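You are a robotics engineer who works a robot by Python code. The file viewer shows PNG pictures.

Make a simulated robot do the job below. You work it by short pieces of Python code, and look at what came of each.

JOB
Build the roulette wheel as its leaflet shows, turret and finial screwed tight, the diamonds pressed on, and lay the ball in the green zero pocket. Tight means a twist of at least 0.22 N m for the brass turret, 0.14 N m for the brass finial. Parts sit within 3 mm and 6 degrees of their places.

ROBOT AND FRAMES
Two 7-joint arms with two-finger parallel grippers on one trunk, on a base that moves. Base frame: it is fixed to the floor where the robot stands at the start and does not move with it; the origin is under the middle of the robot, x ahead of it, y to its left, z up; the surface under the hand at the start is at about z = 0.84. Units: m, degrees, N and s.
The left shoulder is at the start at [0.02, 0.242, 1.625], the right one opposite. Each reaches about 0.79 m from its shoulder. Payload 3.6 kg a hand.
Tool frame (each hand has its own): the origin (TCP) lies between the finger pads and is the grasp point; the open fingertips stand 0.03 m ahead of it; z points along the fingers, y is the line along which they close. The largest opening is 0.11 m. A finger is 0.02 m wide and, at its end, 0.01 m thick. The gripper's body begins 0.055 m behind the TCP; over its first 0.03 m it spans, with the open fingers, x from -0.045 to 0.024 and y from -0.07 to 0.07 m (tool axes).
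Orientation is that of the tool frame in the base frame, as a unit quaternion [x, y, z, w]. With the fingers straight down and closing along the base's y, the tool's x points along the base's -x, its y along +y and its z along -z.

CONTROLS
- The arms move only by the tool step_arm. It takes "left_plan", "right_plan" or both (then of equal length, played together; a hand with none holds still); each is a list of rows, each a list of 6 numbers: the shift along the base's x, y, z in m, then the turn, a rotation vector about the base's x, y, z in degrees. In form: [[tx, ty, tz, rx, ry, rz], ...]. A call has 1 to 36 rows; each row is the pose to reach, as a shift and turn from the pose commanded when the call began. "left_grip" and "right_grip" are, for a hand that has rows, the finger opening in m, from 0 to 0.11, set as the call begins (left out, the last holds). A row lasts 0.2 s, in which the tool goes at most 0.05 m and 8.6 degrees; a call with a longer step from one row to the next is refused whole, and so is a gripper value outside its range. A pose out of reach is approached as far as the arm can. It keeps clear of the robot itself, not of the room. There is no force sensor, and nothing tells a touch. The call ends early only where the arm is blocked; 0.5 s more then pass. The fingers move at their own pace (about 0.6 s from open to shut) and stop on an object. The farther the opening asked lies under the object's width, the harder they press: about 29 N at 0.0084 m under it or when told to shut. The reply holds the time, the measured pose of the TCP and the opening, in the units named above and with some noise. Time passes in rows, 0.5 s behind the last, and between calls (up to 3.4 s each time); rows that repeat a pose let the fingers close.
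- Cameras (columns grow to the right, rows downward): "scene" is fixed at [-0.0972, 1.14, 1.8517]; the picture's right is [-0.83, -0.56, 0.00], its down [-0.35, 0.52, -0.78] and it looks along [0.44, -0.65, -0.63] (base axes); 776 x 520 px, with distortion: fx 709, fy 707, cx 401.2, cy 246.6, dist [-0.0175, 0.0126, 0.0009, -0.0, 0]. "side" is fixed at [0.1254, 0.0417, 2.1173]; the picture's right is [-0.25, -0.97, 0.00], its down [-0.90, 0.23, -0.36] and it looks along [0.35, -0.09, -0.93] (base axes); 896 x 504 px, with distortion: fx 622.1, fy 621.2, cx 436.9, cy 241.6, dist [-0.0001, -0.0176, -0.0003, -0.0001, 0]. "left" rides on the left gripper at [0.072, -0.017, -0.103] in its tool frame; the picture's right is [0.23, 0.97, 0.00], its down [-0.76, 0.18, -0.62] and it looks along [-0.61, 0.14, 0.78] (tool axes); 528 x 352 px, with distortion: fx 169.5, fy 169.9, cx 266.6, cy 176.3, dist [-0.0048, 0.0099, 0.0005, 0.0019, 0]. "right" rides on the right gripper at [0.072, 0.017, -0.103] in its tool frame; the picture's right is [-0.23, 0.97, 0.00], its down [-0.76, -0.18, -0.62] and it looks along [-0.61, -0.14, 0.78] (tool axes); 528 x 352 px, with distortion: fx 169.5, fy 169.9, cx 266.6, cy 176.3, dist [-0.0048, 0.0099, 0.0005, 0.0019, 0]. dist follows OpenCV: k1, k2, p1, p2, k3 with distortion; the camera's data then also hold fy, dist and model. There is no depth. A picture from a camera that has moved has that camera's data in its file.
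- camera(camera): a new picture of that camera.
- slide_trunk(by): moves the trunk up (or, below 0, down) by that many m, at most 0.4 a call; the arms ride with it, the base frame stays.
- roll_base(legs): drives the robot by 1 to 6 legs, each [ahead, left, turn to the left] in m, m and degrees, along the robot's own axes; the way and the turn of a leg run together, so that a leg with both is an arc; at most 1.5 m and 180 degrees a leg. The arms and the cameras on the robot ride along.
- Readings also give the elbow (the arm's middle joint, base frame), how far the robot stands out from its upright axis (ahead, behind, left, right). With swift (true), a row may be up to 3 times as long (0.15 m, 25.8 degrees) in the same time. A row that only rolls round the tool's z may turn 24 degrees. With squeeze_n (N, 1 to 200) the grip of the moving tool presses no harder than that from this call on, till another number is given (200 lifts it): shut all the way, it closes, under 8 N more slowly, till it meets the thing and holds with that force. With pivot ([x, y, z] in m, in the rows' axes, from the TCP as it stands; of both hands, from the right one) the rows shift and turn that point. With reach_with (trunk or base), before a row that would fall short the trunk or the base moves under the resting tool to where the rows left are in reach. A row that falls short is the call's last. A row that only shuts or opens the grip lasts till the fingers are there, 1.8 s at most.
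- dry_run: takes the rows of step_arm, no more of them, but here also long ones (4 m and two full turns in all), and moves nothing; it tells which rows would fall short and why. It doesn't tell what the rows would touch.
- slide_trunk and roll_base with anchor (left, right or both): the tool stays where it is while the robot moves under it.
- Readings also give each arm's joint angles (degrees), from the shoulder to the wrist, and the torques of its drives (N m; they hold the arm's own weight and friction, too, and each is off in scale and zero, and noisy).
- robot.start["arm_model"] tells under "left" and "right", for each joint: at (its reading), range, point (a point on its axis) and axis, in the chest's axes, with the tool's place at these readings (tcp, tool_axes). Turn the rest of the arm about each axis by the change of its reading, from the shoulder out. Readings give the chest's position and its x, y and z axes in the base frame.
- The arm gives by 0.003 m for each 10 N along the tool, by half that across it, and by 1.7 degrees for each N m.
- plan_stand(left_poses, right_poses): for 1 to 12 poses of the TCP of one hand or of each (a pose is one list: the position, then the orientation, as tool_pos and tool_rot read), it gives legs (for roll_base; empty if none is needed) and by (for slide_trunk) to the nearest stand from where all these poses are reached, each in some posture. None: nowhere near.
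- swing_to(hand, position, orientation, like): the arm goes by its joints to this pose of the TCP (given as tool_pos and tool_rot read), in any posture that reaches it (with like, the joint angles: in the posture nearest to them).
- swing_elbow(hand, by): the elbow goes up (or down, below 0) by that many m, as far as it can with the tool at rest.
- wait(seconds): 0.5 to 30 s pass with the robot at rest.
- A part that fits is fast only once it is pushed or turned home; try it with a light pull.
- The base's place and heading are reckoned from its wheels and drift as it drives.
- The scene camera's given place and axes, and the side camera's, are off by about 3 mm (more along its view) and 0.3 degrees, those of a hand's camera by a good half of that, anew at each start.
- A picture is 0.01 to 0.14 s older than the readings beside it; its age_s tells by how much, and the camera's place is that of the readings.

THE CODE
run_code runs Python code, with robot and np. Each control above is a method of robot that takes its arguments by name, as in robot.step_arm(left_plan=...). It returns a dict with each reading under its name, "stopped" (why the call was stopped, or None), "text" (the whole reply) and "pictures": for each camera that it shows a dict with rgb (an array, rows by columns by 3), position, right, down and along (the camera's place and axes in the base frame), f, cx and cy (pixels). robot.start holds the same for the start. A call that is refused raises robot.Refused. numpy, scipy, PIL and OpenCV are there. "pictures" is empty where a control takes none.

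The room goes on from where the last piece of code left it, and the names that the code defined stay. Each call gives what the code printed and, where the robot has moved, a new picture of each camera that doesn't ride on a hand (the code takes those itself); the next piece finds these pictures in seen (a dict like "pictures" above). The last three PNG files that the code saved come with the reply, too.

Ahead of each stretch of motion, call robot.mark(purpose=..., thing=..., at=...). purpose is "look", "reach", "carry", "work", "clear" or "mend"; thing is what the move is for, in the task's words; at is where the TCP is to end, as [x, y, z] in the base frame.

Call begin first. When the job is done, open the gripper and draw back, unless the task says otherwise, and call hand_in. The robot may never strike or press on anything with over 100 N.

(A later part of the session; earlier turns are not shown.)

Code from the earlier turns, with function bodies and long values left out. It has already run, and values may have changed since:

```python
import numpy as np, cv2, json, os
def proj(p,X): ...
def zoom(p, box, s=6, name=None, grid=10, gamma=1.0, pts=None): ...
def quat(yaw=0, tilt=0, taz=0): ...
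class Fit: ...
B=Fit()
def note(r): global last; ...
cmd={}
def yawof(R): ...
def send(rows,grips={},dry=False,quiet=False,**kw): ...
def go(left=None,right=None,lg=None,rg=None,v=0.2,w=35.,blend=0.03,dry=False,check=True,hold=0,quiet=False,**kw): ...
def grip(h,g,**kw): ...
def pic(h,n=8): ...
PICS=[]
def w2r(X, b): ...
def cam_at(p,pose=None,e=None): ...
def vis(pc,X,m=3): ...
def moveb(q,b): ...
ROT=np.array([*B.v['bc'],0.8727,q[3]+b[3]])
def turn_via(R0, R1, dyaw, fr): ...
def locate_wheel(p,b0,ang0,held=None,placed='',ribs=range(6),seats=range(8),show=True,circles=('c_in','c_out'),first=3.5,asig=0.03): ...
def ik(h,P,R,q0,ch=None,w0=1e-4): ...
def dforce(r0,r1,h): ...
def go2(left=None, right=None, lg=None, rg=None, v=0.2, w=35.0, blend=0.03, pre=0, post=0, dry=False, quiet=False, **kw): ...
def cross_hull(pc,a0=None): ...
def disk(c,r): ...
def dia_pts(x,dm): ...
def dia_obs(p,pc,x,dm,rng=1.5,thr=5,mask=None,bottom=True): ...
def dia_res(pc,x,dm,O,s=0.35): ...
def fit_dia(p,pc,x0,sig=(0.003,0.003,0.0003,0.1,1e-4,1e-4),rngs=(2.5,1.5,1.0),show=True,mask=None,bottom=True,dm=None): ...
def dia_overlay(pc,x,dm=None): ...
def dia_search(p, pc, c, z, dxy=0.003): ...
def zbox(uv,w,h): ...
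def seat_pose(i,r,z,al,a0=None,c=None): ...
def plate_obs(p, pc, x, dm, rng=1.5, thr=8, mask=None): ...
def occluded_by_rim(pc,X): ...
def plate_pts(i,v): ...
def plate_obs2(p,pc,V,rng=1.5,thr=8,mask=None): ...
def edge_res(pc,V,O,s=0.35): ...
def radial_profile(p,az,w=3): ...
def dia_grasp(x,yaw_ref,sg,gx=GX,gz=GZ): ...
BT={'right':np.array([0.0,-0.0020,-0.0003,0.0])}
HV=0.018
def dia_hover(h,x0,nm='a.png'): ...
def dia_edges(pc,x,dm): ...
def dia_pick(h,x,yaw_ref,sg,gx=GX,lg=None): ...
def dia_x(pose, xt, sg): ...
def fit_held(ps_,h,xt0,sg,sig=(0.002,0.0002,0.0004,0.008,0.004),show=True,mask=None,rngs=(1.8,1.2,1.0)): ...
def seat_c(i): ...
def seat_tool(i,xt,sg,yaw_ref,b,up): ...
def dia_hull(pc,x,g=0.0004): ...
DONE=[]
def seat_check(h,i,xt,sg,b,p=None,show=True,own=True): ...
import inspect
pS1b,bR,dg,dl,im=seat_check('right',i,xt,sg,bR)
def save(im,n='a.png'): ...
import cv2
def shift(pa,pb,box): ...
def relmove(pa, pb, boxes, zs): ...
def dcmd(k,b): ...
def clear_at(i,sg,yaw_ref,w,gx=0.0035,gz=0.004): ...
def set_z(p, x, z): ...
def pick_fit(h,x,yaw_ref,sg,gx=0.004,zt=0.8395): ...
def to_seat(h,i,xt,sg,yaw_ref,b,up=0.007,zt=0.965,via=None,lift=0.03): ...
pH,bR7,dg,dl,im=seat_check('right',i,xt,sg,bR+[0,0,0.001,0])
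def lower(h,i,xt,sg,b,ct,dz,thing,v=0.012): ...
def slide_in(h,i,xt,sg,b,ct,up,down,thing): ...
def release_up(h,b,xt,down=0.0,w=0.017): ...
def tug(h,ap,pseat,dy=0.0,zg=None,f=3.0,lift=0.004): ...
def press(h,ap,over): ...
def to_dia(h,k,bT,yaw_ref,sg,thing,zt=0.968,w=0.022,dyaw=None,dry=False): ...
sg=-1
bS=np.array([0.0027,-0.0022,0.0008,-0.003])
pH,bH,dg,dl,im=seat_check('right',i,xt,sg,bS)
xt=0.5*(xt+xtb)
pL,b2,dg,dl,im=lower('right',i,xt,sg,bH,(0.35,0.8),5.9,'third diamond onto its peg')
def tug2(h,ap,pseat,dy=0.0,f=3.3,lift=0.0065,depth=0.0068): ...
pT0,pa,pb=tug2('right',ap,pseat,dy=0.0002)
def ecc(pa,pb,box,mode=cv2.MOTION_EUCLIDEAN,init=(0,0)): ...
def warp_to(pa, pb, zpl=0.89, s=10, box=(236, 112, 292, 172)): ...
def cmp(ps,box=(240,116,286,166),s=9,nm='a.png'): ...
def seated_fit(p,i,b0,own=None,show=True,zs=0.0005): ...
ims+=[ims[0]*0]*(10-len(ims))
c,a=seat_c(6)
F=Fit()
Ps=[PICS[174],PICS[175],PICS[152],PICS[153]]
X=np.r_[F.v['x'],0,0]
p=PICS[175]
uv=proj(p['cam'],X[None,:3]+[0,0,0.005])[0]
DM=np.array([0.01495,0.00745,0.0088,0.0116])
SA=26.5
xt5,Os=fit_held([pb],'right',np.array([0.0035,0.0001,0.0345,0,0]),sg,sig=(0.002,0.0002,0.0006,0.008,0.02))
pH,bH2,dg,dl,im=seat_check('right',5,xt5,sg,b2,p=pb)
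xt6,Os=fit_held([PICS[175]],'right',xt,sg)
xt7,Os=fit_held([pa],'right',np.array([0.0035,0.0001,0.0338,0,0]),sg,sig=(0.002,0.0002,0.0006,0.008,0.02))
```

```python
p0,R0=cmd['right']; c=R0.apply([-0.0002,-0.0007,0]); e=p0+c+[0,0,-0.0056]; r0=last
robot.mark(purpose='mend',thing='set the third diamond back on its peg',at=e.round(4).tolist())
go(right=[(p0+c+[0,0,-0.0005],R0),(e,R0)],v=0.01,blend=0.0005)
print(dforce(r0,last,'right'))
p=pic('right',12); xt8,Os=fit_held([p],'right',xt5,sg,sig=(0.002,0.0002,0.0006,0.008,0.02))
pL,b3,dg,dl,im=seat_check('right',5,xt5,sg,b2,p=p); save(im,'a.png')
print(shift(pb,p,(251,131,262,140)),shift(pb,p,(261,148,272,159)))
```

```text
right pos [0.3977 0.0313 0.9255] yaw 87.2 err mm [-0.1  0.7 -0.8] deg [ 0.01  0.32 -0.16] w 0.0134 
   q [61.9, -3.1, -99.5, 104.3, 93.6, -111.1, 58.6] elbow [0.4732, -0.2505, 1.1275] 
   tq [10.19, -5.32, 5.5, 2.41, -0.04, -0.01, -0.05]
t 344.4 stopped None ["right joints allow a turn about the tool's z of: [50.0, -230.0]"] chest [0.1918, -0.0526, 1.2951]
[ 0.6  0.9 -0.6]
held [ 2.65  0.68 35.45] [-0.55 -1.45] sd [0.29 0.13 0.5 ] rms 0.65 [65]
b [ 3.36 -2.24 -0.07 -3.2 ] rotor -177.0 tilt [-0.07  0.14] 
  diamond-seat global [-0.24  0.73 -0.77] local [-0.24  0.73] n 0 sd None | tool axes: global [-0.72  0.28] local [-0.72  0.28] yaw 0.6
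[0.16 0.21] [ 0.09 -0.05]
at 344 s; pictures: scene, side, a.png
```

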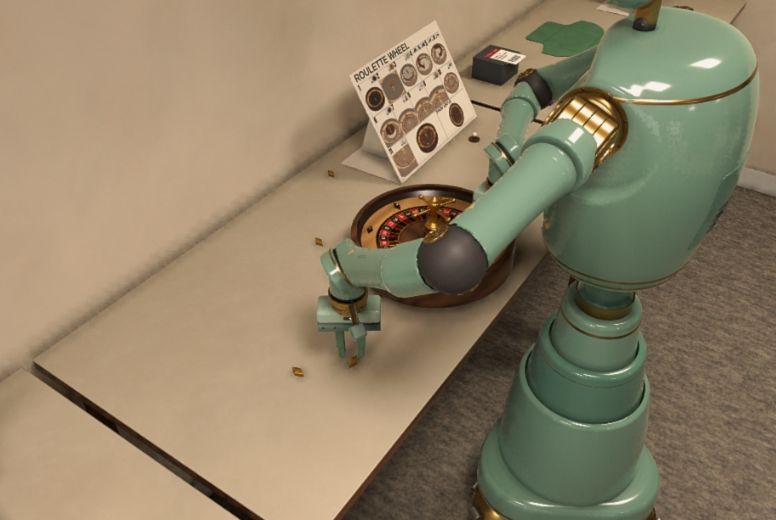

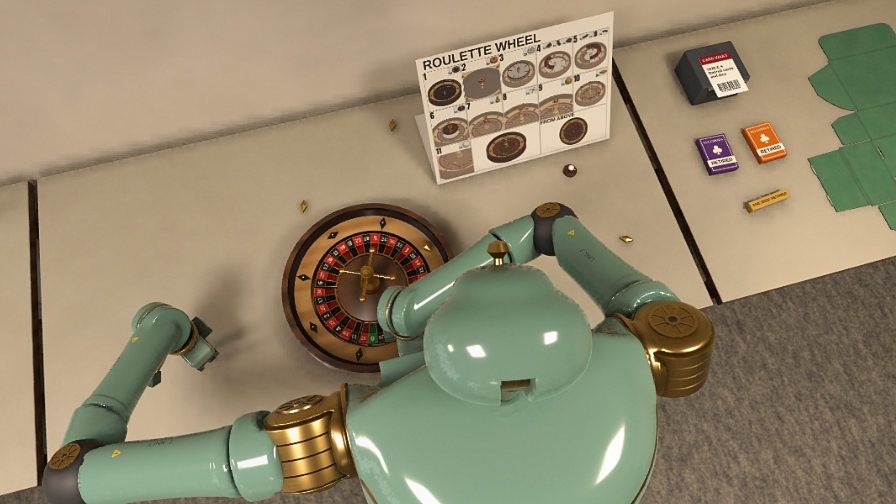

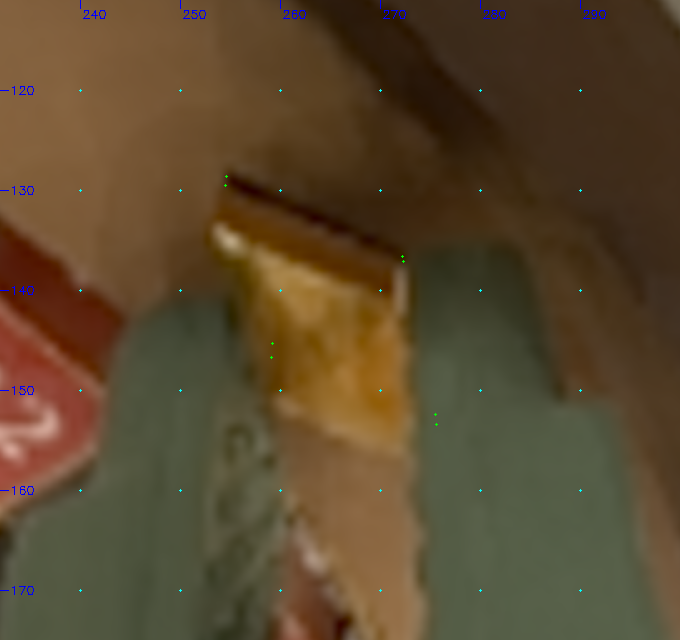

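```python
h='right'; p0,R0=cmd[h]; pseat=p0.copy()
ap=p0+R0.apply([0.0033,0.0004,0]); ap[2]=0.9325-0.0001
robot.mark(purpose='reach',thing='top of the diamond, to press it home',at=(ap+[0,0,0.004]).round(4).tolist())
go2(right=[(np.r_[p0[:2],ap[2]+0.005],R0)],rg=0.0165,v=0.05,pre=1,quiet=True,squeeze_n=200)
pA=pic(h,12)
press(h,ap,0.008)
pB=pic(h,12)
Rq=quat(yawof(R0)-3.0); g=ap-Rq.apply([0.0033,0.0004,0]); g[2]=0.9262
robot.mark(purpose='work',thing='try the diamond with a light pull',at=g.round(4).tolist())
go(right=[(ap+[0,0,0.001],R0),(np.r_[g[:2],ap[2]+0.003],Rq)],v=0.05,blend=0.002,quiet=True)
go2(right=[(g,Rq)],rg=0.0175,v=0.04,pre=1); pT0=pic(h,12)
x5,im=seated_fit(pT0,5,b3); print('in tool',Rq.inv().apply(w2r(x5[:3],pT0['b'])-cmd[h][0])*1000)
save(np.hstack([zoom(pp,(240,106,300,176),7,grid=10,gamma=0.65) for pp in (pA,pB,pT0)]),'a.png')
```

```text
right pos [0.3977 0.0279 0.9328] yaw 87.3 err mm [0.4 0.6 8.4] deg [ 0.25  0.24 -0.08] w 0.0002 
   q [62.0, -2.5, -98.7, 105.6, 94.4, -112.3, 59.3] elbow [0.4765, -0.2501, 1.1267] 
   tq [5.87, -1.57, -1.13, -0.75, 0.02, 0.24, -0.08]
t 347.3 stopped None ["right joints allow a turn about the tool's z of: [40.0, -230.0]"] chest [0.1925, -0.0529, 1.2953]
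force [ -0.3   2.2 -25.4]
right pos [0.3976 0.0312 0.9261] yaw 84.3 err mm [-0.4  0.6 -0.1] deg [ 0.1   0.4  -0.09] w 0.017 
   q [61.6, -3.0, -99.2, 104.2, 93.6, -111.3, 61.2] elbow [0.4708, -0.2511, 1.1264] 
   tq [10.03, -5.35, 4.8, 2.88, 0.04, 0.03, -0.01]
t 349.7 stopped None ["right joints allow a turn about the tool's z of: [50.0, -230.0]"] chest [0.1934, -0.0522, 1.2951]
dia [0.3992 0.0257 0.8911] ang 293.1 tilt [ 0. -0.] sd [0.14 0.21 0.45] [0.4 0.  0. ] rms 0.93 73
  seat 5 t 349.7 radial 0.87 tang -1.00 z -0.56 yaw 0.4 b [ 3.1 -1.5  0.2 -2.1]
in tool [ 3.7879017   1.4019583  35.29484995]
at 350 s; pictures: scene, side, a.png
```

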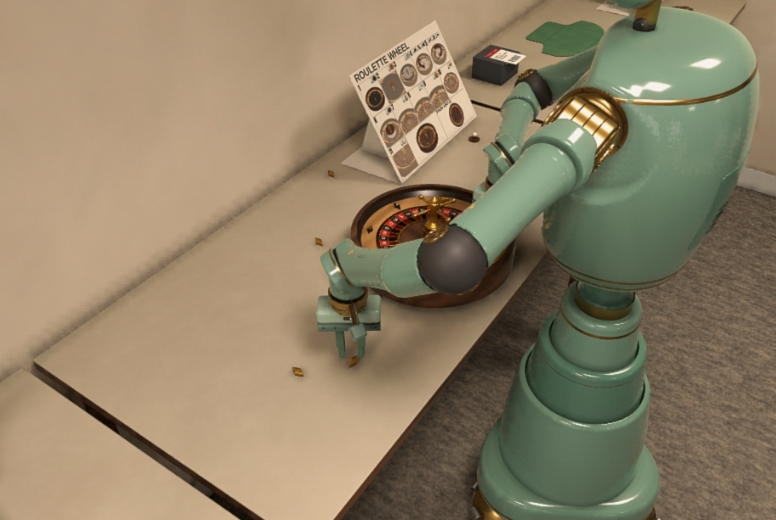

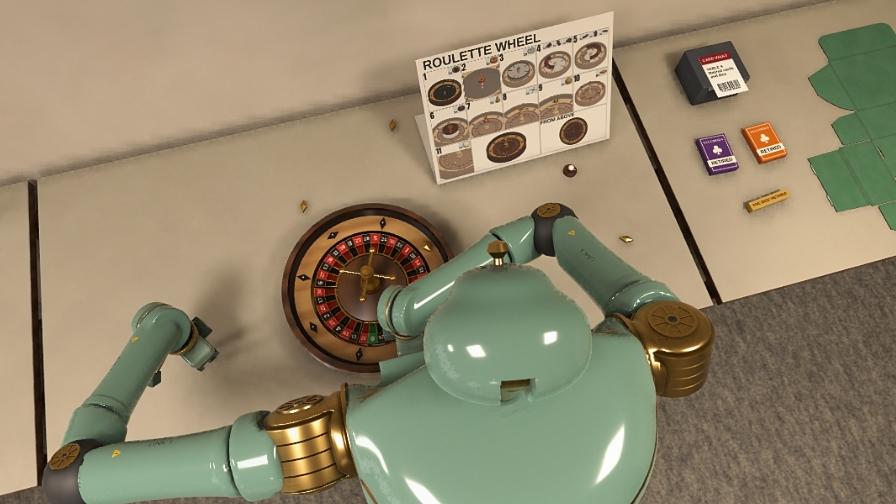

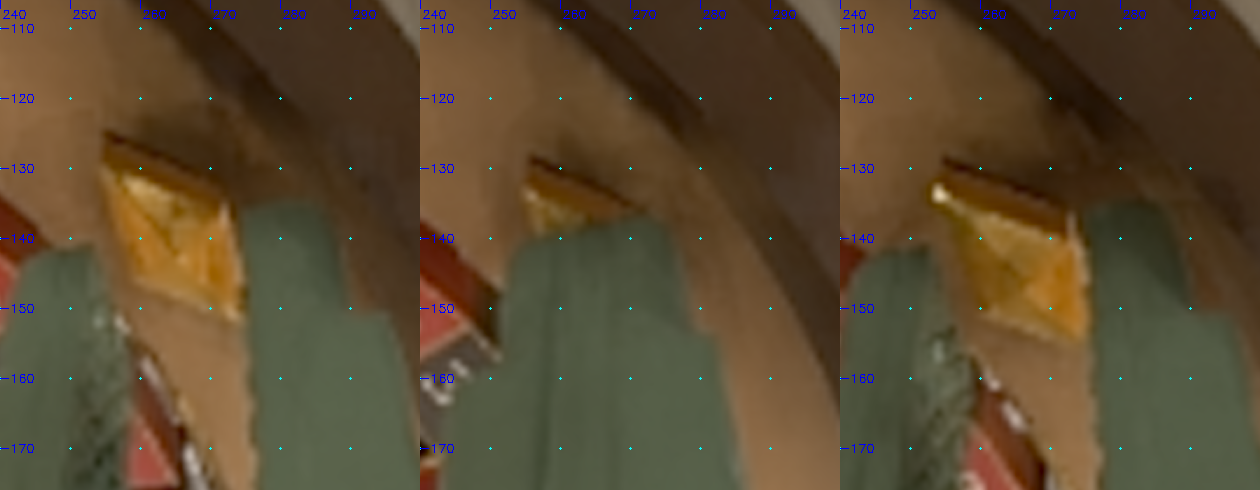

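```python
p0,R0=cmd[h]; c=R0.apply([0,0.0005,0])
robot.mark(purpose='work',thing='try the diamond with a light pull',at=(p0+c+[0,0,0.003]).round(4).tolist())
send({h:[[*c,0,0,0]]*3},{h:0.0},squeeze_n=1.2); pa=pic(h,12)
c=R0.apply([0,-0.0005,0]); p0,R0=cmd[h]
go(right=[(p0+c+[0,0,0.003],R0)],v=0.015); pb=pic(h,12)
cmp([pT0,pa,pb])
for p in (pa,pb): seated_fit(p,5,b3)
```

```text
right pos [0.3984 0.032  0.9271] yaw 84.4 err mm [0.9 1.4 0.9] deg [ 0.08 -0.08 -0.  ] w 0.0133 
   q [61.8, -3.1, -99.5, 104.5, 93.3, -111.5, 61.8] elbow [0.4704, -0.2488, 1.1215] 
   tq [10.29, -4.57, 4.8, 2.64, 0.08, -0.04, -0.02]
t 351.1 stopped None ["right joints allow a turn about the tool's z of: [40.0, -230.0]"] chest [0.1932, -0.0523, 1.2952]
right pos [0.397  0.0319 0.9281] yaw 84.4 err mm [-1.   1.3 -1.1] deg [ 0.08 -0.08 -0.  ] w 0.0133 
   q [62.1, -3.2, -99.4, 104.7, 93.9, -111.7, 62.1] elbow [0.4732, -0.2491, 1.1235] 
   tq [11.21, -5.57, 5.36, 2.83, -0.18, -0.1, -0.02]
t 352.3 stopped None ["right joints allow a turn about the tool's z of: [30.0, -230.0]"] chest [0.1932, -0.0523, 1.2951]
world shift at the diamond [-0.35  0.66] cc 0.9959
    patch (251, 131, 262, 140) [0.37 0.23] in hand [-0.09  0.78]
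    patch (259, 136, 271, 148) [-1.05 -0.12] in hand [-1.49  0.51]
    patch (261, 148, 272, 159) [-1.36  0.11] in hand [-1.59  1.09]
world shift at the diamond [-0.11 -0.48] cc 0.9949
    patch (251, 131, 262, 140) [-0.05  1.29] in hand [-0.13  0.72]
    patch (259, 136, 271, 148) [-1.39  0.96] in hand [-1.58  0.49]
    patch (261, 148, 272, 159) [-1.85  1.39] in hand [-1.99  0.74]
dia [0.3992 0.0265 0.8915] ang 290.4 tilt [ 0. -0.] sd [0.15 0.22 0.45] [0.5 0.  0. ] rms 0.85 66
  seat 5 t 351.1 radial 0.58 tang -1.78 z -0.23 yaw -2.3 b [ 2.6 -1.9  0.9 -2.2]
dia [0.4001 0.0269 0.892 ] ang 289.3 tilt [ 0. -0.] sd [0.15 0.22 0.45] [0.5 0.  0. ] rms 0.82 65
  seat 5 t 352.3 radial -0.38 tang -1.74 z 0.32 yaw -3.4 b [ 2.2 -1.8  0.3 -0.7]
at 352 s; pictures: scene, side, a.png
```

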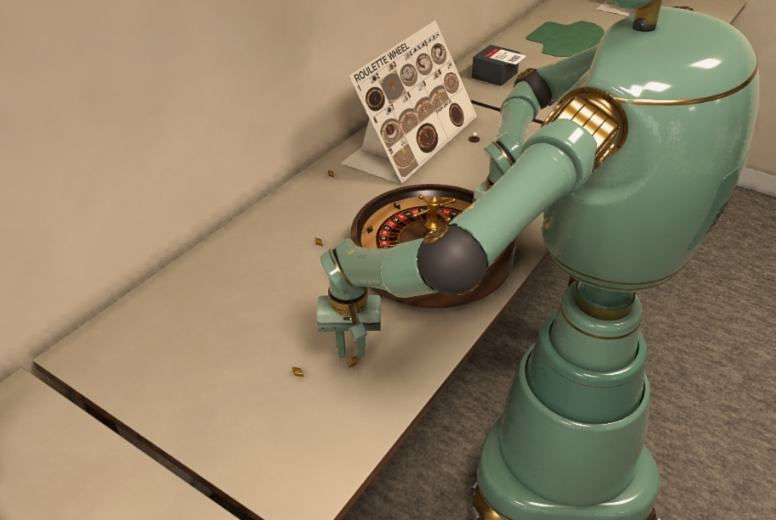

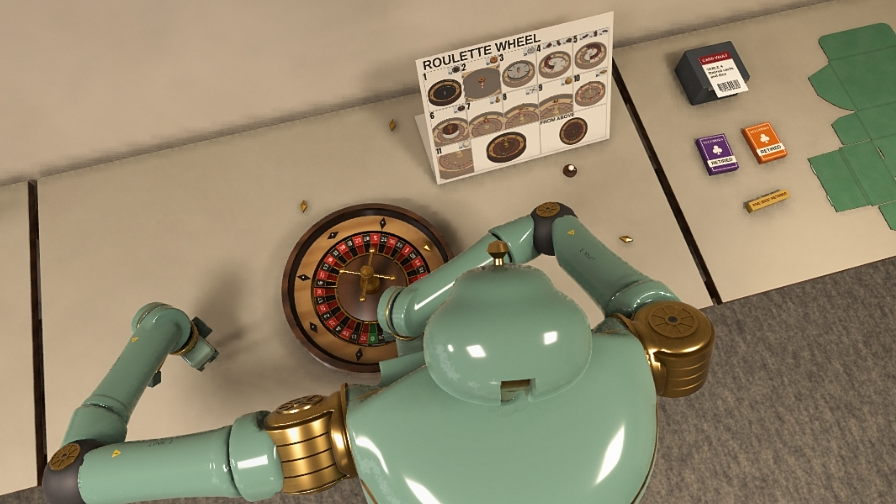

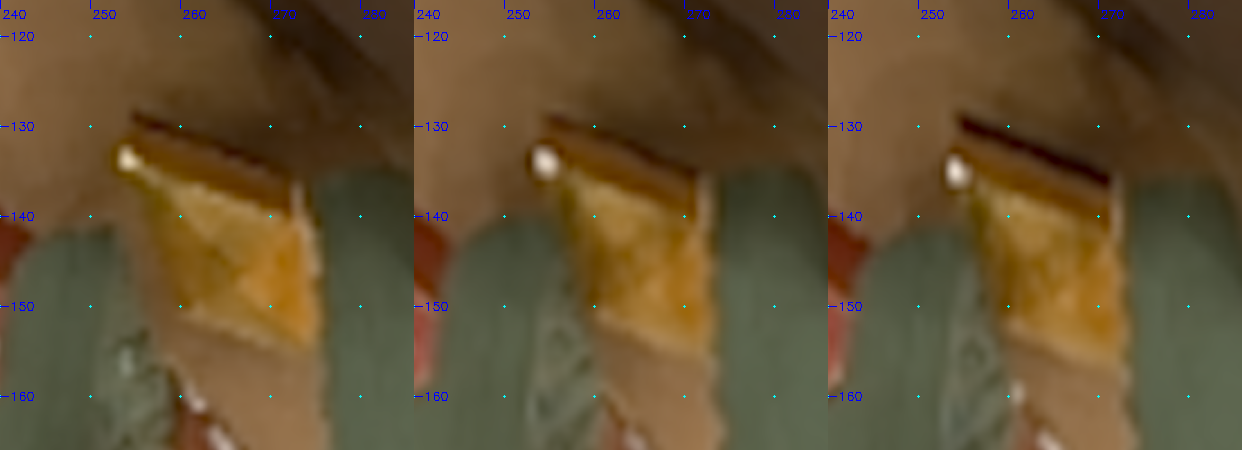

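```python
p0,R0=cmd[h]; R1=quat(yawof(R0)+3.0); cD=p0+R0.apply([0.0033,0.0004,0]); e=cD-R1.apply([0.0033,0.0004,0]); e[2]=0.9258
robot.mark(purpose='mend',thing='set the third diamond back on its seat',at=e.round(4).tolist())
go(right=[(e,R1)],v=0.012,w=10)
p=pic(h,12); seated_fit(p,5,b3)
p0,R0=cmd[h]; pseat=p0.copy(); ap=p0+R0.apply([0.0033,0.0004,0]); ap[2]=0.9324
robot.mark(purpose='reach',thing='top of the diamond, to press it home',at=(ap+[0,0,0.004]).round(4).tolist())
go2(right=[(np.r_[p0[:2],ap[2]+0.005],R0)],rg=0.0165,v=0.05,pre=1,quiet=True,squeeze_n=200)
pA=pic(h,12); seated_fit(pA,5,b3)
cbefore=cmd[h]
press(h,ap,0.019)
pB=pic(h,12)
save(np.hstack([zoom(pp,(240,106,300,176),7,grid=10,gamma=0.65) for pp in (p,pA,pB)]),'a.png')
```

```text
right pos [0.398  0.031  0.9262] yaw 87.2 err mm [0.2 0.4 0.4] deg [-0.08  0.08 -0.16] w 0.0134 
   q [61.8, -3.2, -99.5, 104.2, 93.7, -111.5, 58.9] elbow [0.4715, -0.2488, 1.1258] 
   tq [10.24, -5.19, 4.5, 2.19, -0.36, 0.0, -0.04]
t 353.2 stopped None ["right joints allow a turn about the tool's z of: [110.0, -230.0]"] chest [0.1931, -0.0524, 1.2952]
dia [0.3999 0.0259 0.8914] ang 293.2 tilt [ 0. -0.] sd [0.16 0.23 0.45] [0.5 0.  0. ] rms 0.78 61
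  seat 5 t 353.2 radial 0.17 tang -0.93 z -0.30 yaw 0.5 b [ 3.5 -2.4  0.1 -3.9]
dia [0.4001 0.0251 0.8917] ang 294.6 tilt [ 0. -0.] sd [0.12 0.2  0.46] [0.5 0.  0. ] rms 0.58 70
  seat 5 t 354.3 radial 0.23 tang -0.11 z -0.00 yaw 2.0 b [ 4.1 -2.4  0.  -4.6]
right pos [0.3984 0.0296 0.9335] yaw 87.2 err mm [ 1.1  2.3 20.1] deg [-0.08 -0.08 -0.16] w 0.0002 
   q [62.3, -2.8, -98.9, 105.6, 94.5, -112.6, 59.9] elbow [0.4744, -0.2507, 1.1299] 
   tq [9.56, -3.01, 3.91, 1.93, 0.19, -0.11, -0.04]
t 356.5 stopped stopped in row 7 (right hand): the arm was blocked; the commanded pose is now the measured one ["right joints allow a turn about the tool's z of: [30.0, -230.0]", 'stopped in row 7 (right hand): the arm was blocked; the commanded pose is now the measured one'] chest [0.1931, -0.052, 1.2952]
!!! SHORT
re-synced
force [ 0.2 -1.2 -3.6]
at 357 s; pictures: scene, side, a.png
```

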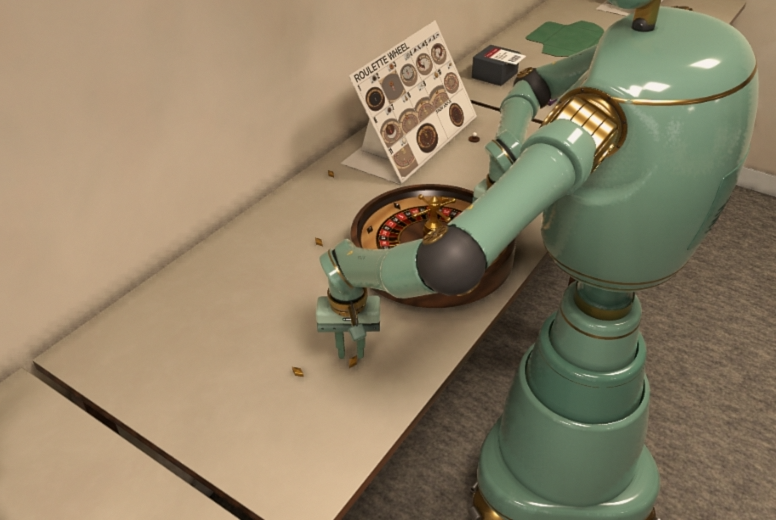

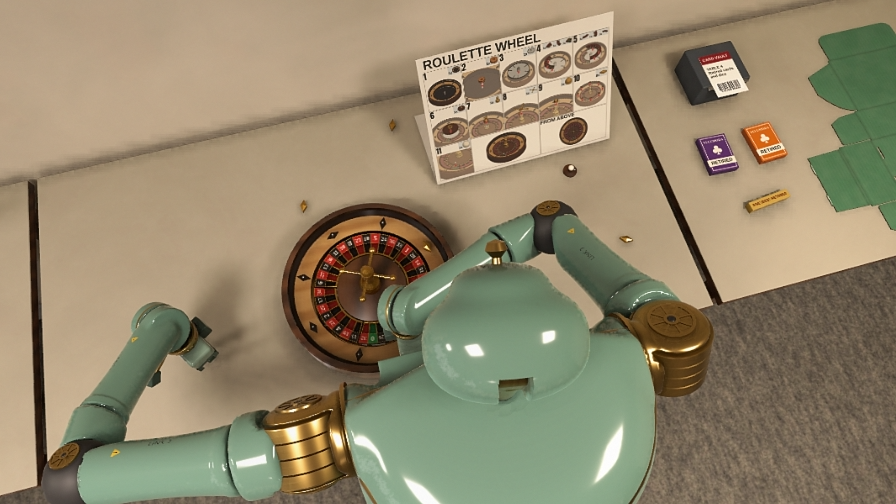

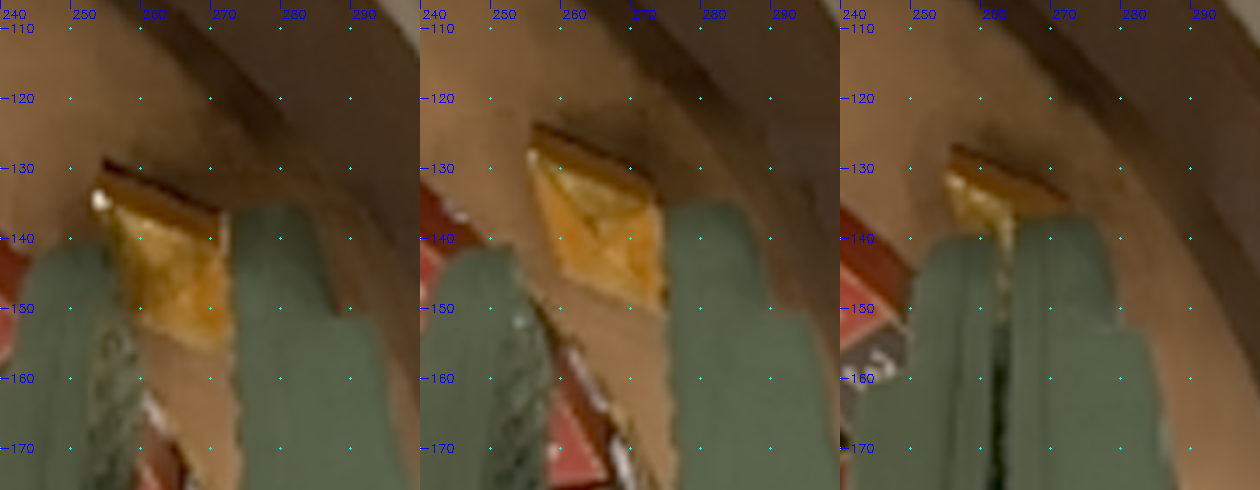

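```python
p0,R0=cmd[h]; Rq=quat(yawof(R0)+1.2)
g=p0-Rq.apply([0.0033-0.0018,-0.001,0]); g[2]=p0[2]+0.003
robot.mark(purpose='work',thing='try the diamond with a light pull',at=(g-[0,0,0.01]).round(4).tolist())
go(right=[(g,Rq)],rg=0.017,v=0.03)
pU=pic(h,12); x5,im=seated_fit(pU,5,b3); it=Rq.inv().apply(w2r(x5[:3],pU['b'])-cmd[h][0]); print('in tool',it*1000,'flush yaw',np.degrees(x5[3]-pU['b'][3])-SA-180)
save(np.hstack([zoom(pp,(240,106,300,176),9,grid=10,gamma=0.65) for pp in (pA,pU)]),'a.png')
```

```text
right pos [0.3981 0.031  0.9348] yaw 88.5 err mm [ 0.7 -0.1 -1.7] deg [0.08 0.08 0.1 ] w 0.0166 
   q [62.4, -3.0, -98.7, 105.4, 94.9, -112.6, 58.5] elbow [0.4734, -0.2498, 1.1275] 
   tq [10.77, -4.65, 5.1, 3.34, 0.12, 0.0, -0.04]
t 357.5 stopped None ["right joints allow a turn about the tool's z of: [30.0, -230.0]"] chest [0.1925, -0.0524, 1.2963]
dia [0.3998 0.0256 0.8914] ang 292.7 tilt [ 0. -0.] sd [0.12 0.21 0.46] [0.4 0.  0. ] rms 1.07 75
  seat 5 t 357.5 radial 0.37 tang -0.67 z -0.32 yaw 0.0 b [ 3.6 -2.6 -1.1  0.9]
in tool [ 2.84526211  1.17593532 44.05125177] flush yaw 86.1165188708137
at 358 s; pictures: scene, side, a.png
```

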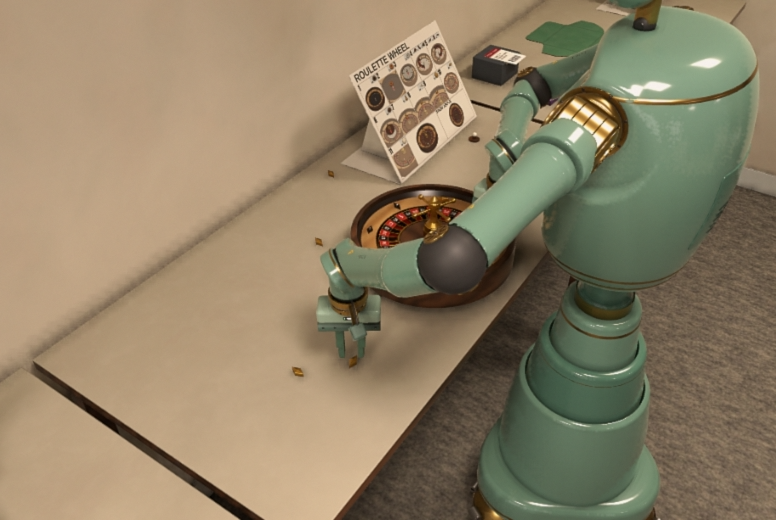

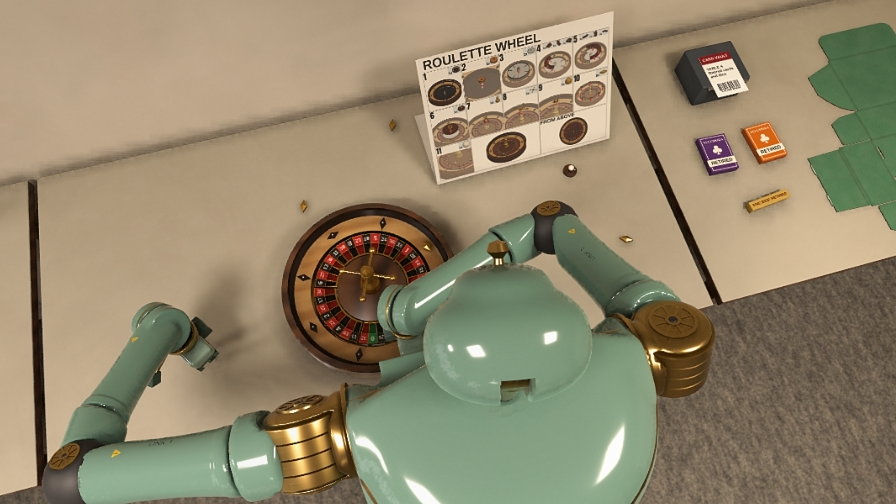

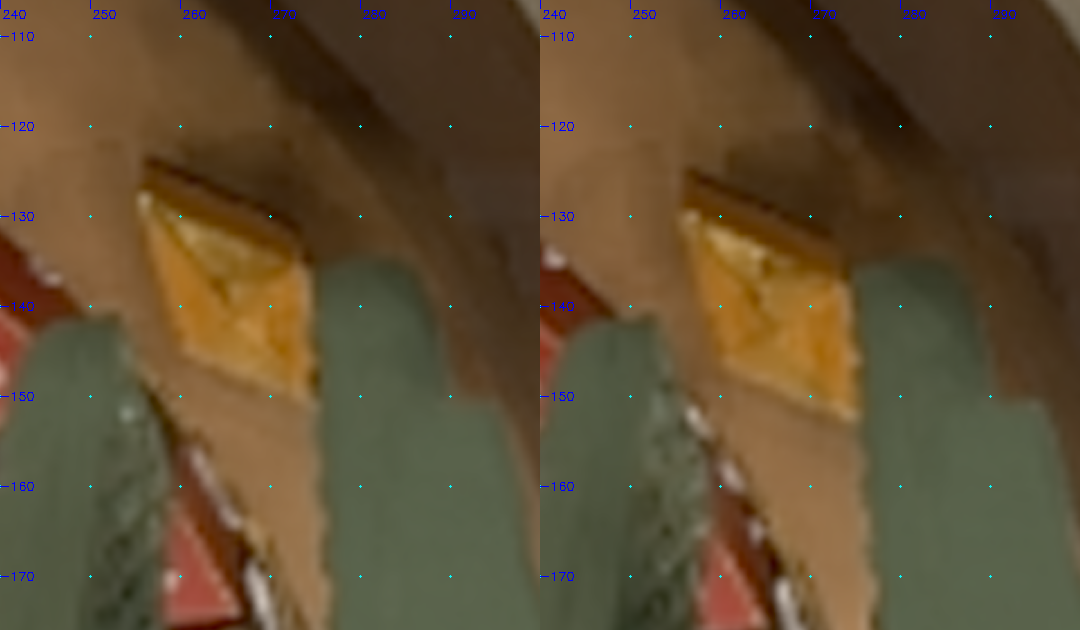

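```python
p0,R0=cmd[h]; Rq=quat(87.0); cD=p0+R0.apply([it[0],it[1],0]); g=cD-Rq.apply([0.0033,0.0001,0]); g[2]=p0[2]-0.0088
go(right=[(np.r_[g[:2],p0[2]-0.001],Rq),(g,Rq)],v=0.03,blend=0.001); pT0=pic(h,12)
x5,im=seated_fit(pT0,5,pU['b']); it=Rq.inv().apply(w2r(x5[:3],pT0['b'])-cmd[h][0]); print('in tool',it*1000,'flush yaw',np.degrees(x5[3]-pT0['b'][3])-SA-180)
save(zoom(pT0,(240,106,300,176),10,grid=10,gamma=0.65),'a.png')
```

```text
right pos [0.3974 0.031  0.9272] yaw 87.2 err mm [ 0.9 -0.6 -0.5] deg [ 0.   -0.    0.25] w 0.0166 
   q [61.4, -3.0, -99.3, 104.4, 93.4, -111.8, 58.9] elbow [0.4718, -0.2487, 1.1252] 
   tq [9.83, -5.51, 5.11, 2.83, 0.07, 0.08, -0.09]
t 358.7 stopped None ["right joints allow a turn about the tool's z of: [50.0, -230.0]"] chest [0.1925, -0.0524, 1.2963]
dia [0.399  0.0265 0.8912] ang 292.4 tilt [ 0. -0.] sd [0.13 0.22 0.45] [0.4 0.  0. ] rms 1.01 78
  seat 5 t 358.7 radial 0.77 tang -1.86 z -0.47 yaw -0.2 b [ 4.1 -2.3 -0.5  2.9]
in tool [ 2.43064295  1.62993001 35.93391859] flush yaw 85.75765184069763
at 359 s; pictures: scene, side, a.png
```

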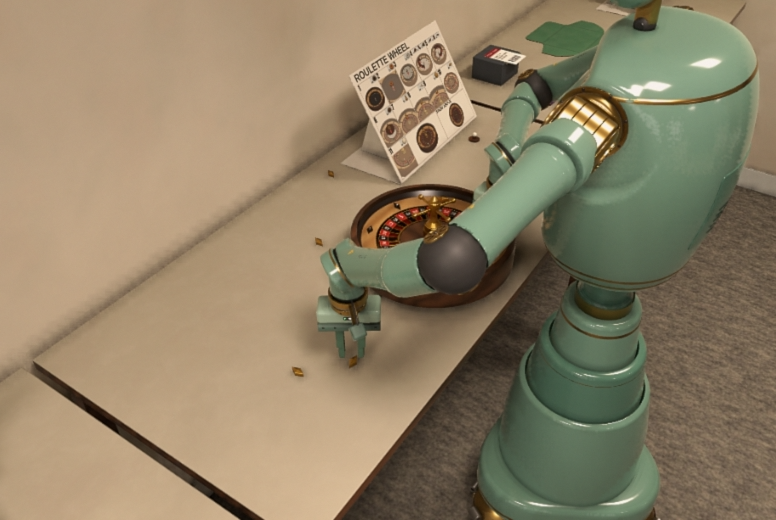

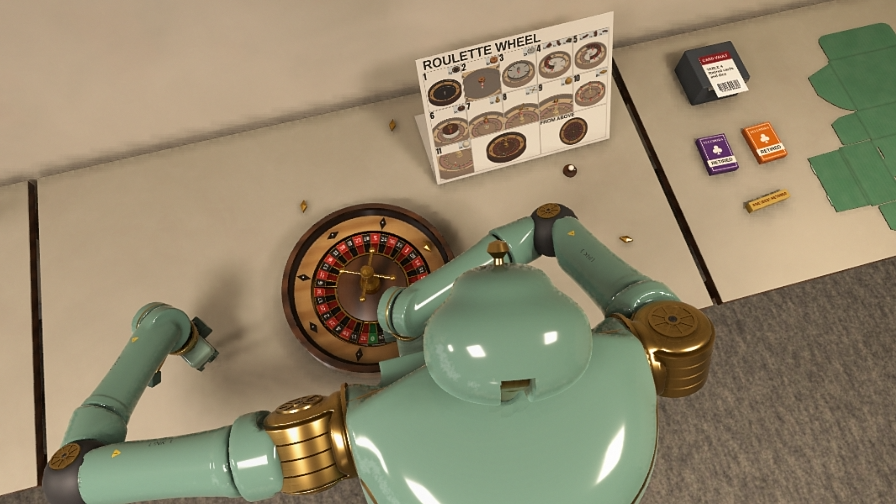

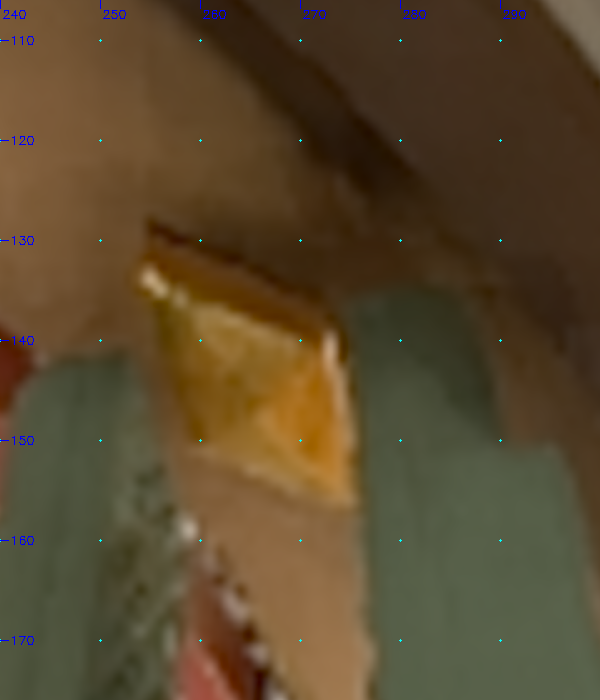

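```python
p0,R0=cmd[h]
robot.mark(purpose='work',thing='try the diamond with a light pull',at=(p0+[0,0,0.003]).round(4).tolist())
grip(h,0.0,squeeze_n=1.5); pa=pic(h,12)
go(right=[(p0+[0,0,0.003],R0)],v=0.015); pb=pic(h,12)
cmp([pT0,pa,pb])
```

```text
right pos [0.397  0.031  0.9271] yaw 87.2 err mm [ 0.5 -0.6 -0.6] deg [ 0.   -0.    0.25] w 0.0131 
   q [61.4, -3.0, -99.3, 104.5, 93.3, -111.8, 59.0] elbow [0.4696, -0.2507, 1.1267] 
   tq [9.99, -4.63, 4.79, 2.98, 0.18, 0.06, -0.03]
t 359.2 stopped None ["right joints allow a turn about the tool's z of: [50.0, -230.0]"] chest [0.1926, -0.0523, 1.2963]
right pos [0.3962 0.0309 0.9291] yaw 87.2 err mm [-0.3 -0.7 -1.6] deg [ 0.   -0.    0.25] w 0.0131 
   q [61.8, -3.1, -99.2, 104.7, 93.9, -111.9, 59.2] elbow [0.4755, -0.2514, 1.1233] 
   tq [10.97, -5.36, 5.17, 3.13, 0.1, -0.09, 0.01]
t 360.2 stopped None ["right joints allow a turn about the tool's z of: [30.0, -230.0]"] chest [0.1923, -0.0524, 1.2963]
world shift at the diamond [-0.06  0.29] cc 0.9972
    patch (251, 131, 262, 140) [-0.3   0.03] in hand [-0.41  0.31]
    patch (259, 136, 271, 148) [-0.34 -0.24] in hand [-0.45  0.09]
    patch (261, 148, 272, 159) [-0.43  0.16] in hand [-0.45  0.51]
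world shift at the diamond [-0.5  -1.27] cc 0.9961
    patch (251, 131, 262, 140) [0.45 0.62] in hand [ 0.05 -0.57]
    patch (259, 136, 271, 148) [0.29 0.33] in hand [-0.14 -0.95]
    patch (261, 148, 272, 159) [-0.08 -0.17] in hand [-0.45 -1.37]
at 360 s; pictures: scene, side, a.png
```

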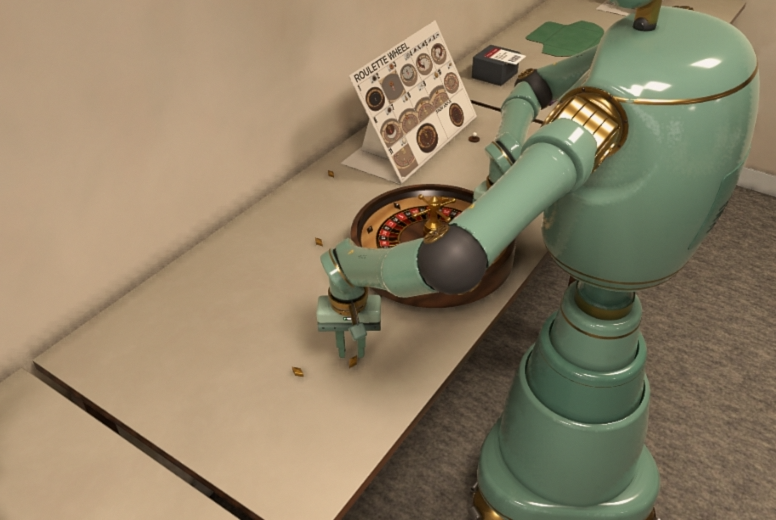

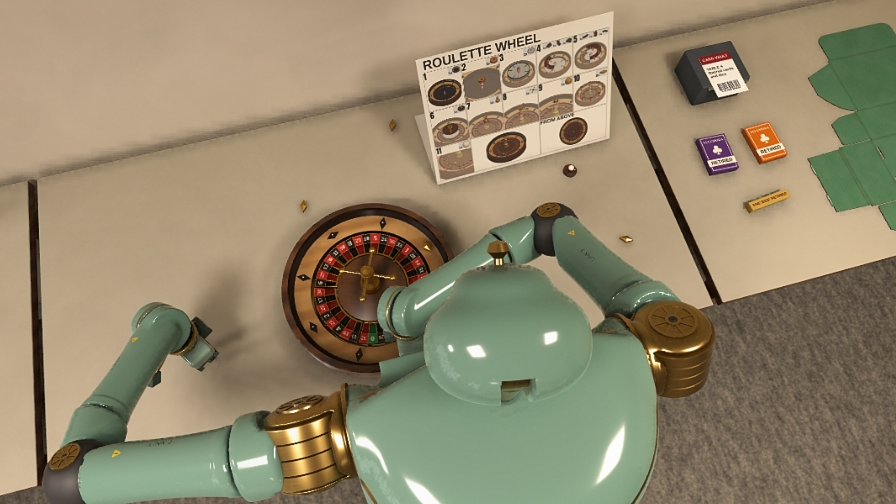

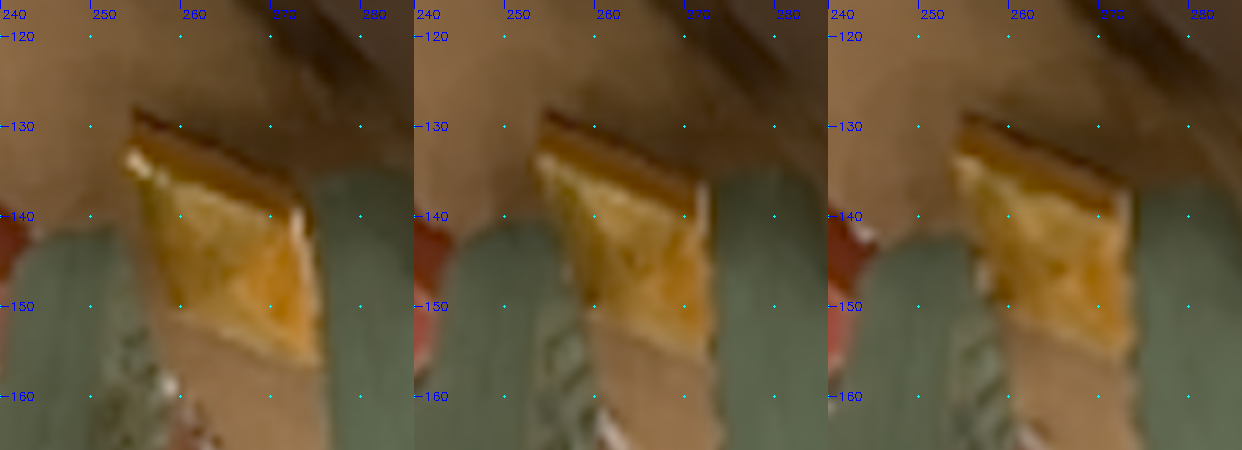

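```python
DONE.append(5)
def dry_pose(h,poses):
    p0,R0=cmd[h]; rows=[]; prev=np.zeros(3)
    for P,R in poses:
        rv=np.degrees((R*R0.inv()).as_rotvec()); a=np.linalg.norm(rv)
        if a>1e-6: rv=min([rv+k*360*rv/a for k in(-1,0,1)],key=lambda x:np.linalg.norm(x-prev))
        prev=rv; rows.append([*(P-p0),*rv])
    return robot.dry_run(**{h+'_plan':rows})['text']
x7=dcmd('d7',BT['right']); xt0=np.array([0.0,0,0.034,0,0])
for sg_,yp,i_,ys in [(-1,37,4,131),(1,90,4,184),(1,90,0,4),(-1,37,0,-49),(-1,37,0,131)]:
    g,Rg=dia_grasp(x7,yp,sg_,0.0); tg,Rt=seat_tool(i_,xt0,sg_,ys,bS,0); p0,R0=cmd['right']
    mid=np.array([0.44,-0.12,0.97])
    print(sg_,yawof(Rg).round(),i_,yawof(Rt).round(),dry_pose('right',[(np.r_[p0[:2],0.968],R0),(mid,R0),(g+[0,0,0.04],Rg),(g,Rg),(g+[0,0,0.04],Rg),(mid,quat(0.5*(yp+ys))),(np.r_[tg[:2],0.968],Rt),(tg-[0,0,0.012],Rt)]))
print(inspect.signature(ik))
```

```text
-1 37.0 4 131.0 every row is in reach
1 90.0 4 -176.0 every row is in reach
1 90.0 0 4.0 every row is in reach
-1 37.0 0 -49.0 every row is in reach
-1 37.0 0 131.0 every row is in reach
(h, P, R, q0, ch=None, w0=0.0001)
at 360 s; pictures: scene, side
```

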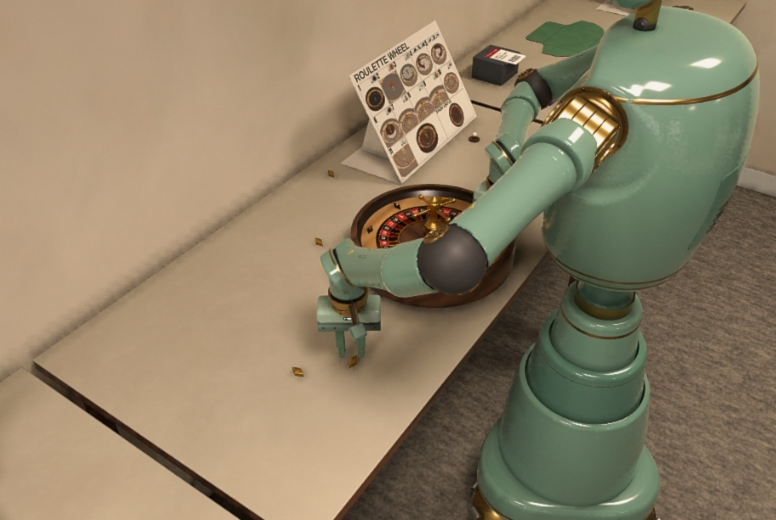

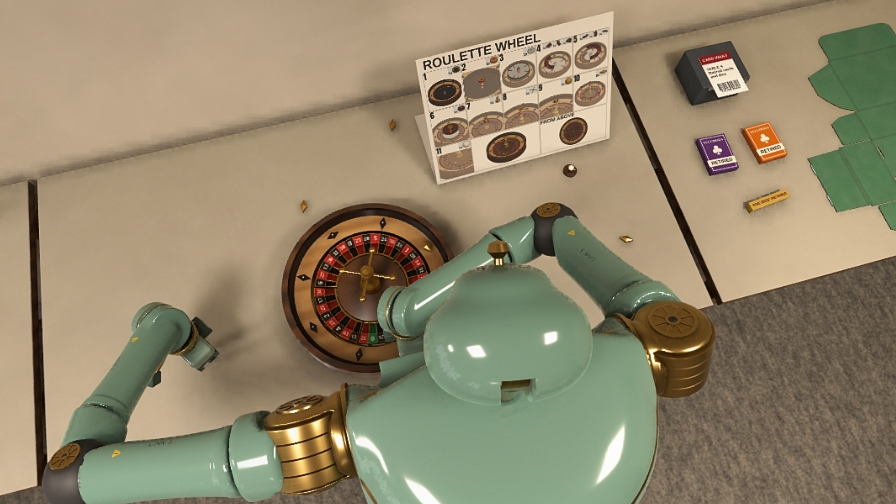

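```python
def to_dia(h,k,bT,yaw_ref,sg,thing,zt=0.968,w=0.022,dyaw=None,dry=False,gx=0.004,pre=1,via=None):
    x=dcmd(k,bT); g,Rg=dia_grasp(x,yaw_ref,sg,gx); hv=g+[0,0,HV]; p0,R0=cmd[h]; c=np.r_[B.v['bc'][:2]]
    dy=(yawof(Rg)-yawof(R0)+180)%360-180
    if dyaw is not None: dy+=360*round((dyaw-dy)/360)
    d=hv[:2]-p0[:2]; L=np.linalg.norm(d); u=d/L
    s=next((s for s in np.arange(0,L,0.002) if np.linalg.norm(p0[:2]+u*s-c)>0.23),L*0.8); s=min(s,L*0.8)
    V=p0[:2]+u*s if via is None else np.array(via); u0=(V-p0[:2])/np.linalg.norm(V-p0[:2]); u1=(hv[:2]-V)/np.linalg.norm(hv[:2]-V)
    W_=[(p0+[0,0,0.016],R0),(np.r_[p0[:2]+u0*0.008,zt],turn_via(R0,Rg,dy,0.08)),(np.r_[V,zt],turn_via(R0,Rg,dy,0.2+0.6*s/L)),(np.r_[hv[:2]-u1*min(0.02,0.5*(L-s)),hv[2]+0.035],turn_via(R0,Rg,dy,0.97)),(hv+[0,0,0.012],Rg),(hv,Rg)]
    if dry: return go(**{h:W_},v=0.2,w=45,blend=0.02,dry=True)
    robot.mark(purpose='reach',thing=thing,at=g.round(4).tolist())
    go2(**{h:W_,h[0]+'g':w},v=0.2,w=45,blend=0.02,squeeze_n=200,pre=pre)
    pD,x2,im=dia_hover(h,x); print((x2-x)[:3]*1000,np.degrees(x2[3]-x[3]))
    return pD,x2,im
sg=1
pD,xR2,im=to_dia('right','d7',BT['right']+[0.0015,-0.001,-0.0005,0],90,sg,'fourth diamond',w=0.021,gx=0.0)
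save(im,'a.png')
```

```text
right pos [ 0.5094 -0.48    0.8899] yaw 90.5 err mm [-0.2 -0.9 -2. ] deg [ 0.   -0.    0.02] w 0.0213 
   q [51.4, 77.0, -82.4, 105.6, 89.8, -71.0, -37.4] elbow [0.2867, -0.5925, 1.2314] 
   tq [8.69, 6.76, 4.77, 1.34, -0.01, -0.02, 0.01]
t 364.6 stopped None ["right joints allow a turn about the tool's z of: [210.0, -130.0]"] chest [0.1925, -0.0527, 1.2961]
dia [ 0.5107 -0.4797  0.8404] ang 62.3 tilt [0. 0.] sd [0.12 0.32 0.6 ] [0.4 0.  0. ] rms 0.78 72
[ 1.06524585 -0.53720724  0.12214886] -1.6427919054422075
at 365 s; pictures: scene, side, a.png
```

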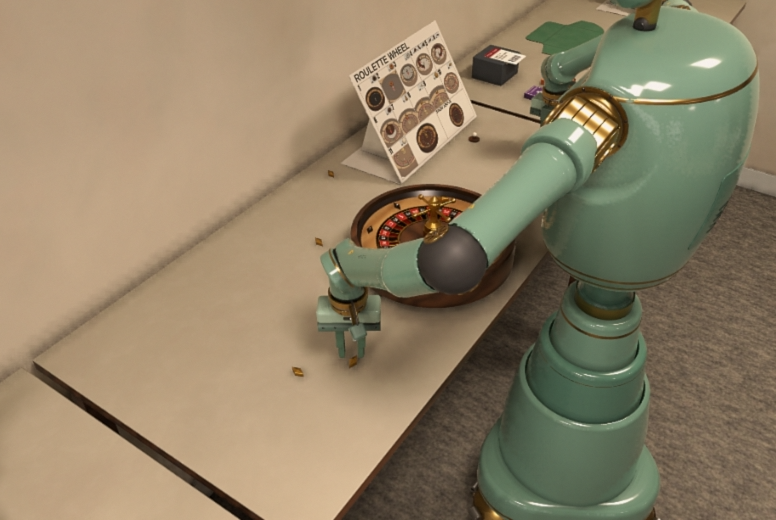

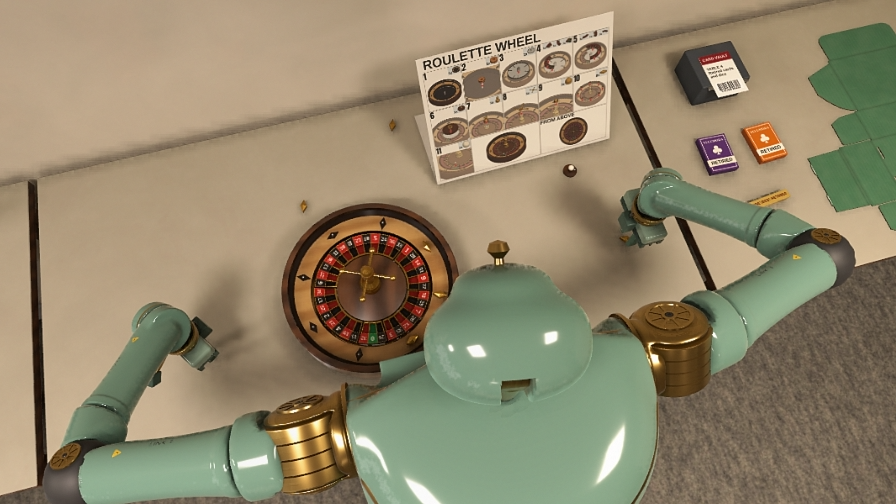

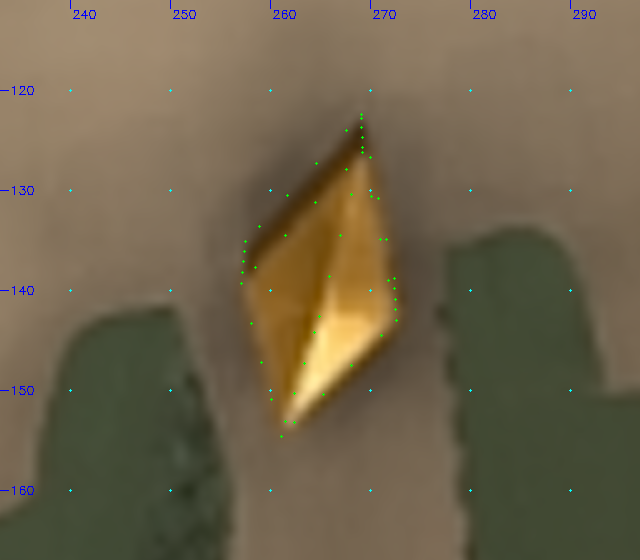

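```python
xR3=set_z(pD,xR2,0.8412)
pP,xt,im=pick_fit('right',xR3,90,sg,gx=0.0,zt=0.8393)
save(im,'a.png'); print(xt)
i=4; bS=np.array([0.0037,-0.0023,-0.0007,0.0])
tg,Rt=seat_tool(i,xt,sg,184,bS,0.0065); p0,R0=cmd['right']; dy=(yawof(Rt)-yawof(R0))%360
W_=[(p0+[0,0,0.03],R0),(np.array([0.45,-0.13,0.967]),turn_via(R0,Rt,dy,0.6)),(np.array([0.405,0.03,0.967]),turn_via(R0,Rt,dy,0.92)),(np.r_[tg[:2],0.965],Rt),(tg+[0,0,0.012],Rt),(tg,Rt)]
print([w[0].round(3) for w in W_],yawof(Rt),dy)
r=go(right=W_,v=0.2,blend=0.02,dry=True)
```

```text
right pos [ 0.5108 -0.4804  0.8738] yaw 88.9 err mm [ 0.2 -0.4 -1. ] deg [ 0.08 -0.08  0.13] w 0.0125 
   q [50.1, 74.9, -82.8, 102.6, 88.4, -68.9, -37.3] elbow [0.2935, -0.5878, 1.2214] 
   tq [8.76, 6.18, 4.74, 0.94, 0.07, -0.01, -0.02]
t 366.2 stopped None ["right joints allow a turn about the tool's z of: [210.0, -130.0]"] chest [0.1925, -0.0527, 1.2961]
dia [ 0.5112 -0.4792  0.8403] ang 64.1 tilt [0.3 0.5] sd [0.2  0.35 0.64] [0.5 0.5 0.5] rms 0.72 50
in tool [-0.81 -0.6  34.52] turn vs flush 1.8 by table z 34.30
held [-0.43 -0.41 34.4 ] [ 0.77 -0.11] sd [0.23 0.13 0.38] rms 0.85 [53]
[-0.00043137 -0.00041036  0.03440278  0.01344816 -0.00183571]
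[array([ 0.511, -0.48 ,  0.905]), array([ 0.45 , -0.13 ,  0.967]), array([0.405, 0.03 , 0.967]), array([0.397, 0.136, 0.965]), array([0.397, 0.136, 0.945]), array([0.397, 0.136, 0.933])] -176.60372606753256 94.57683910943263
dry: 20 every row is in reach
at 366 s; pictures: scene, side, a.png
```

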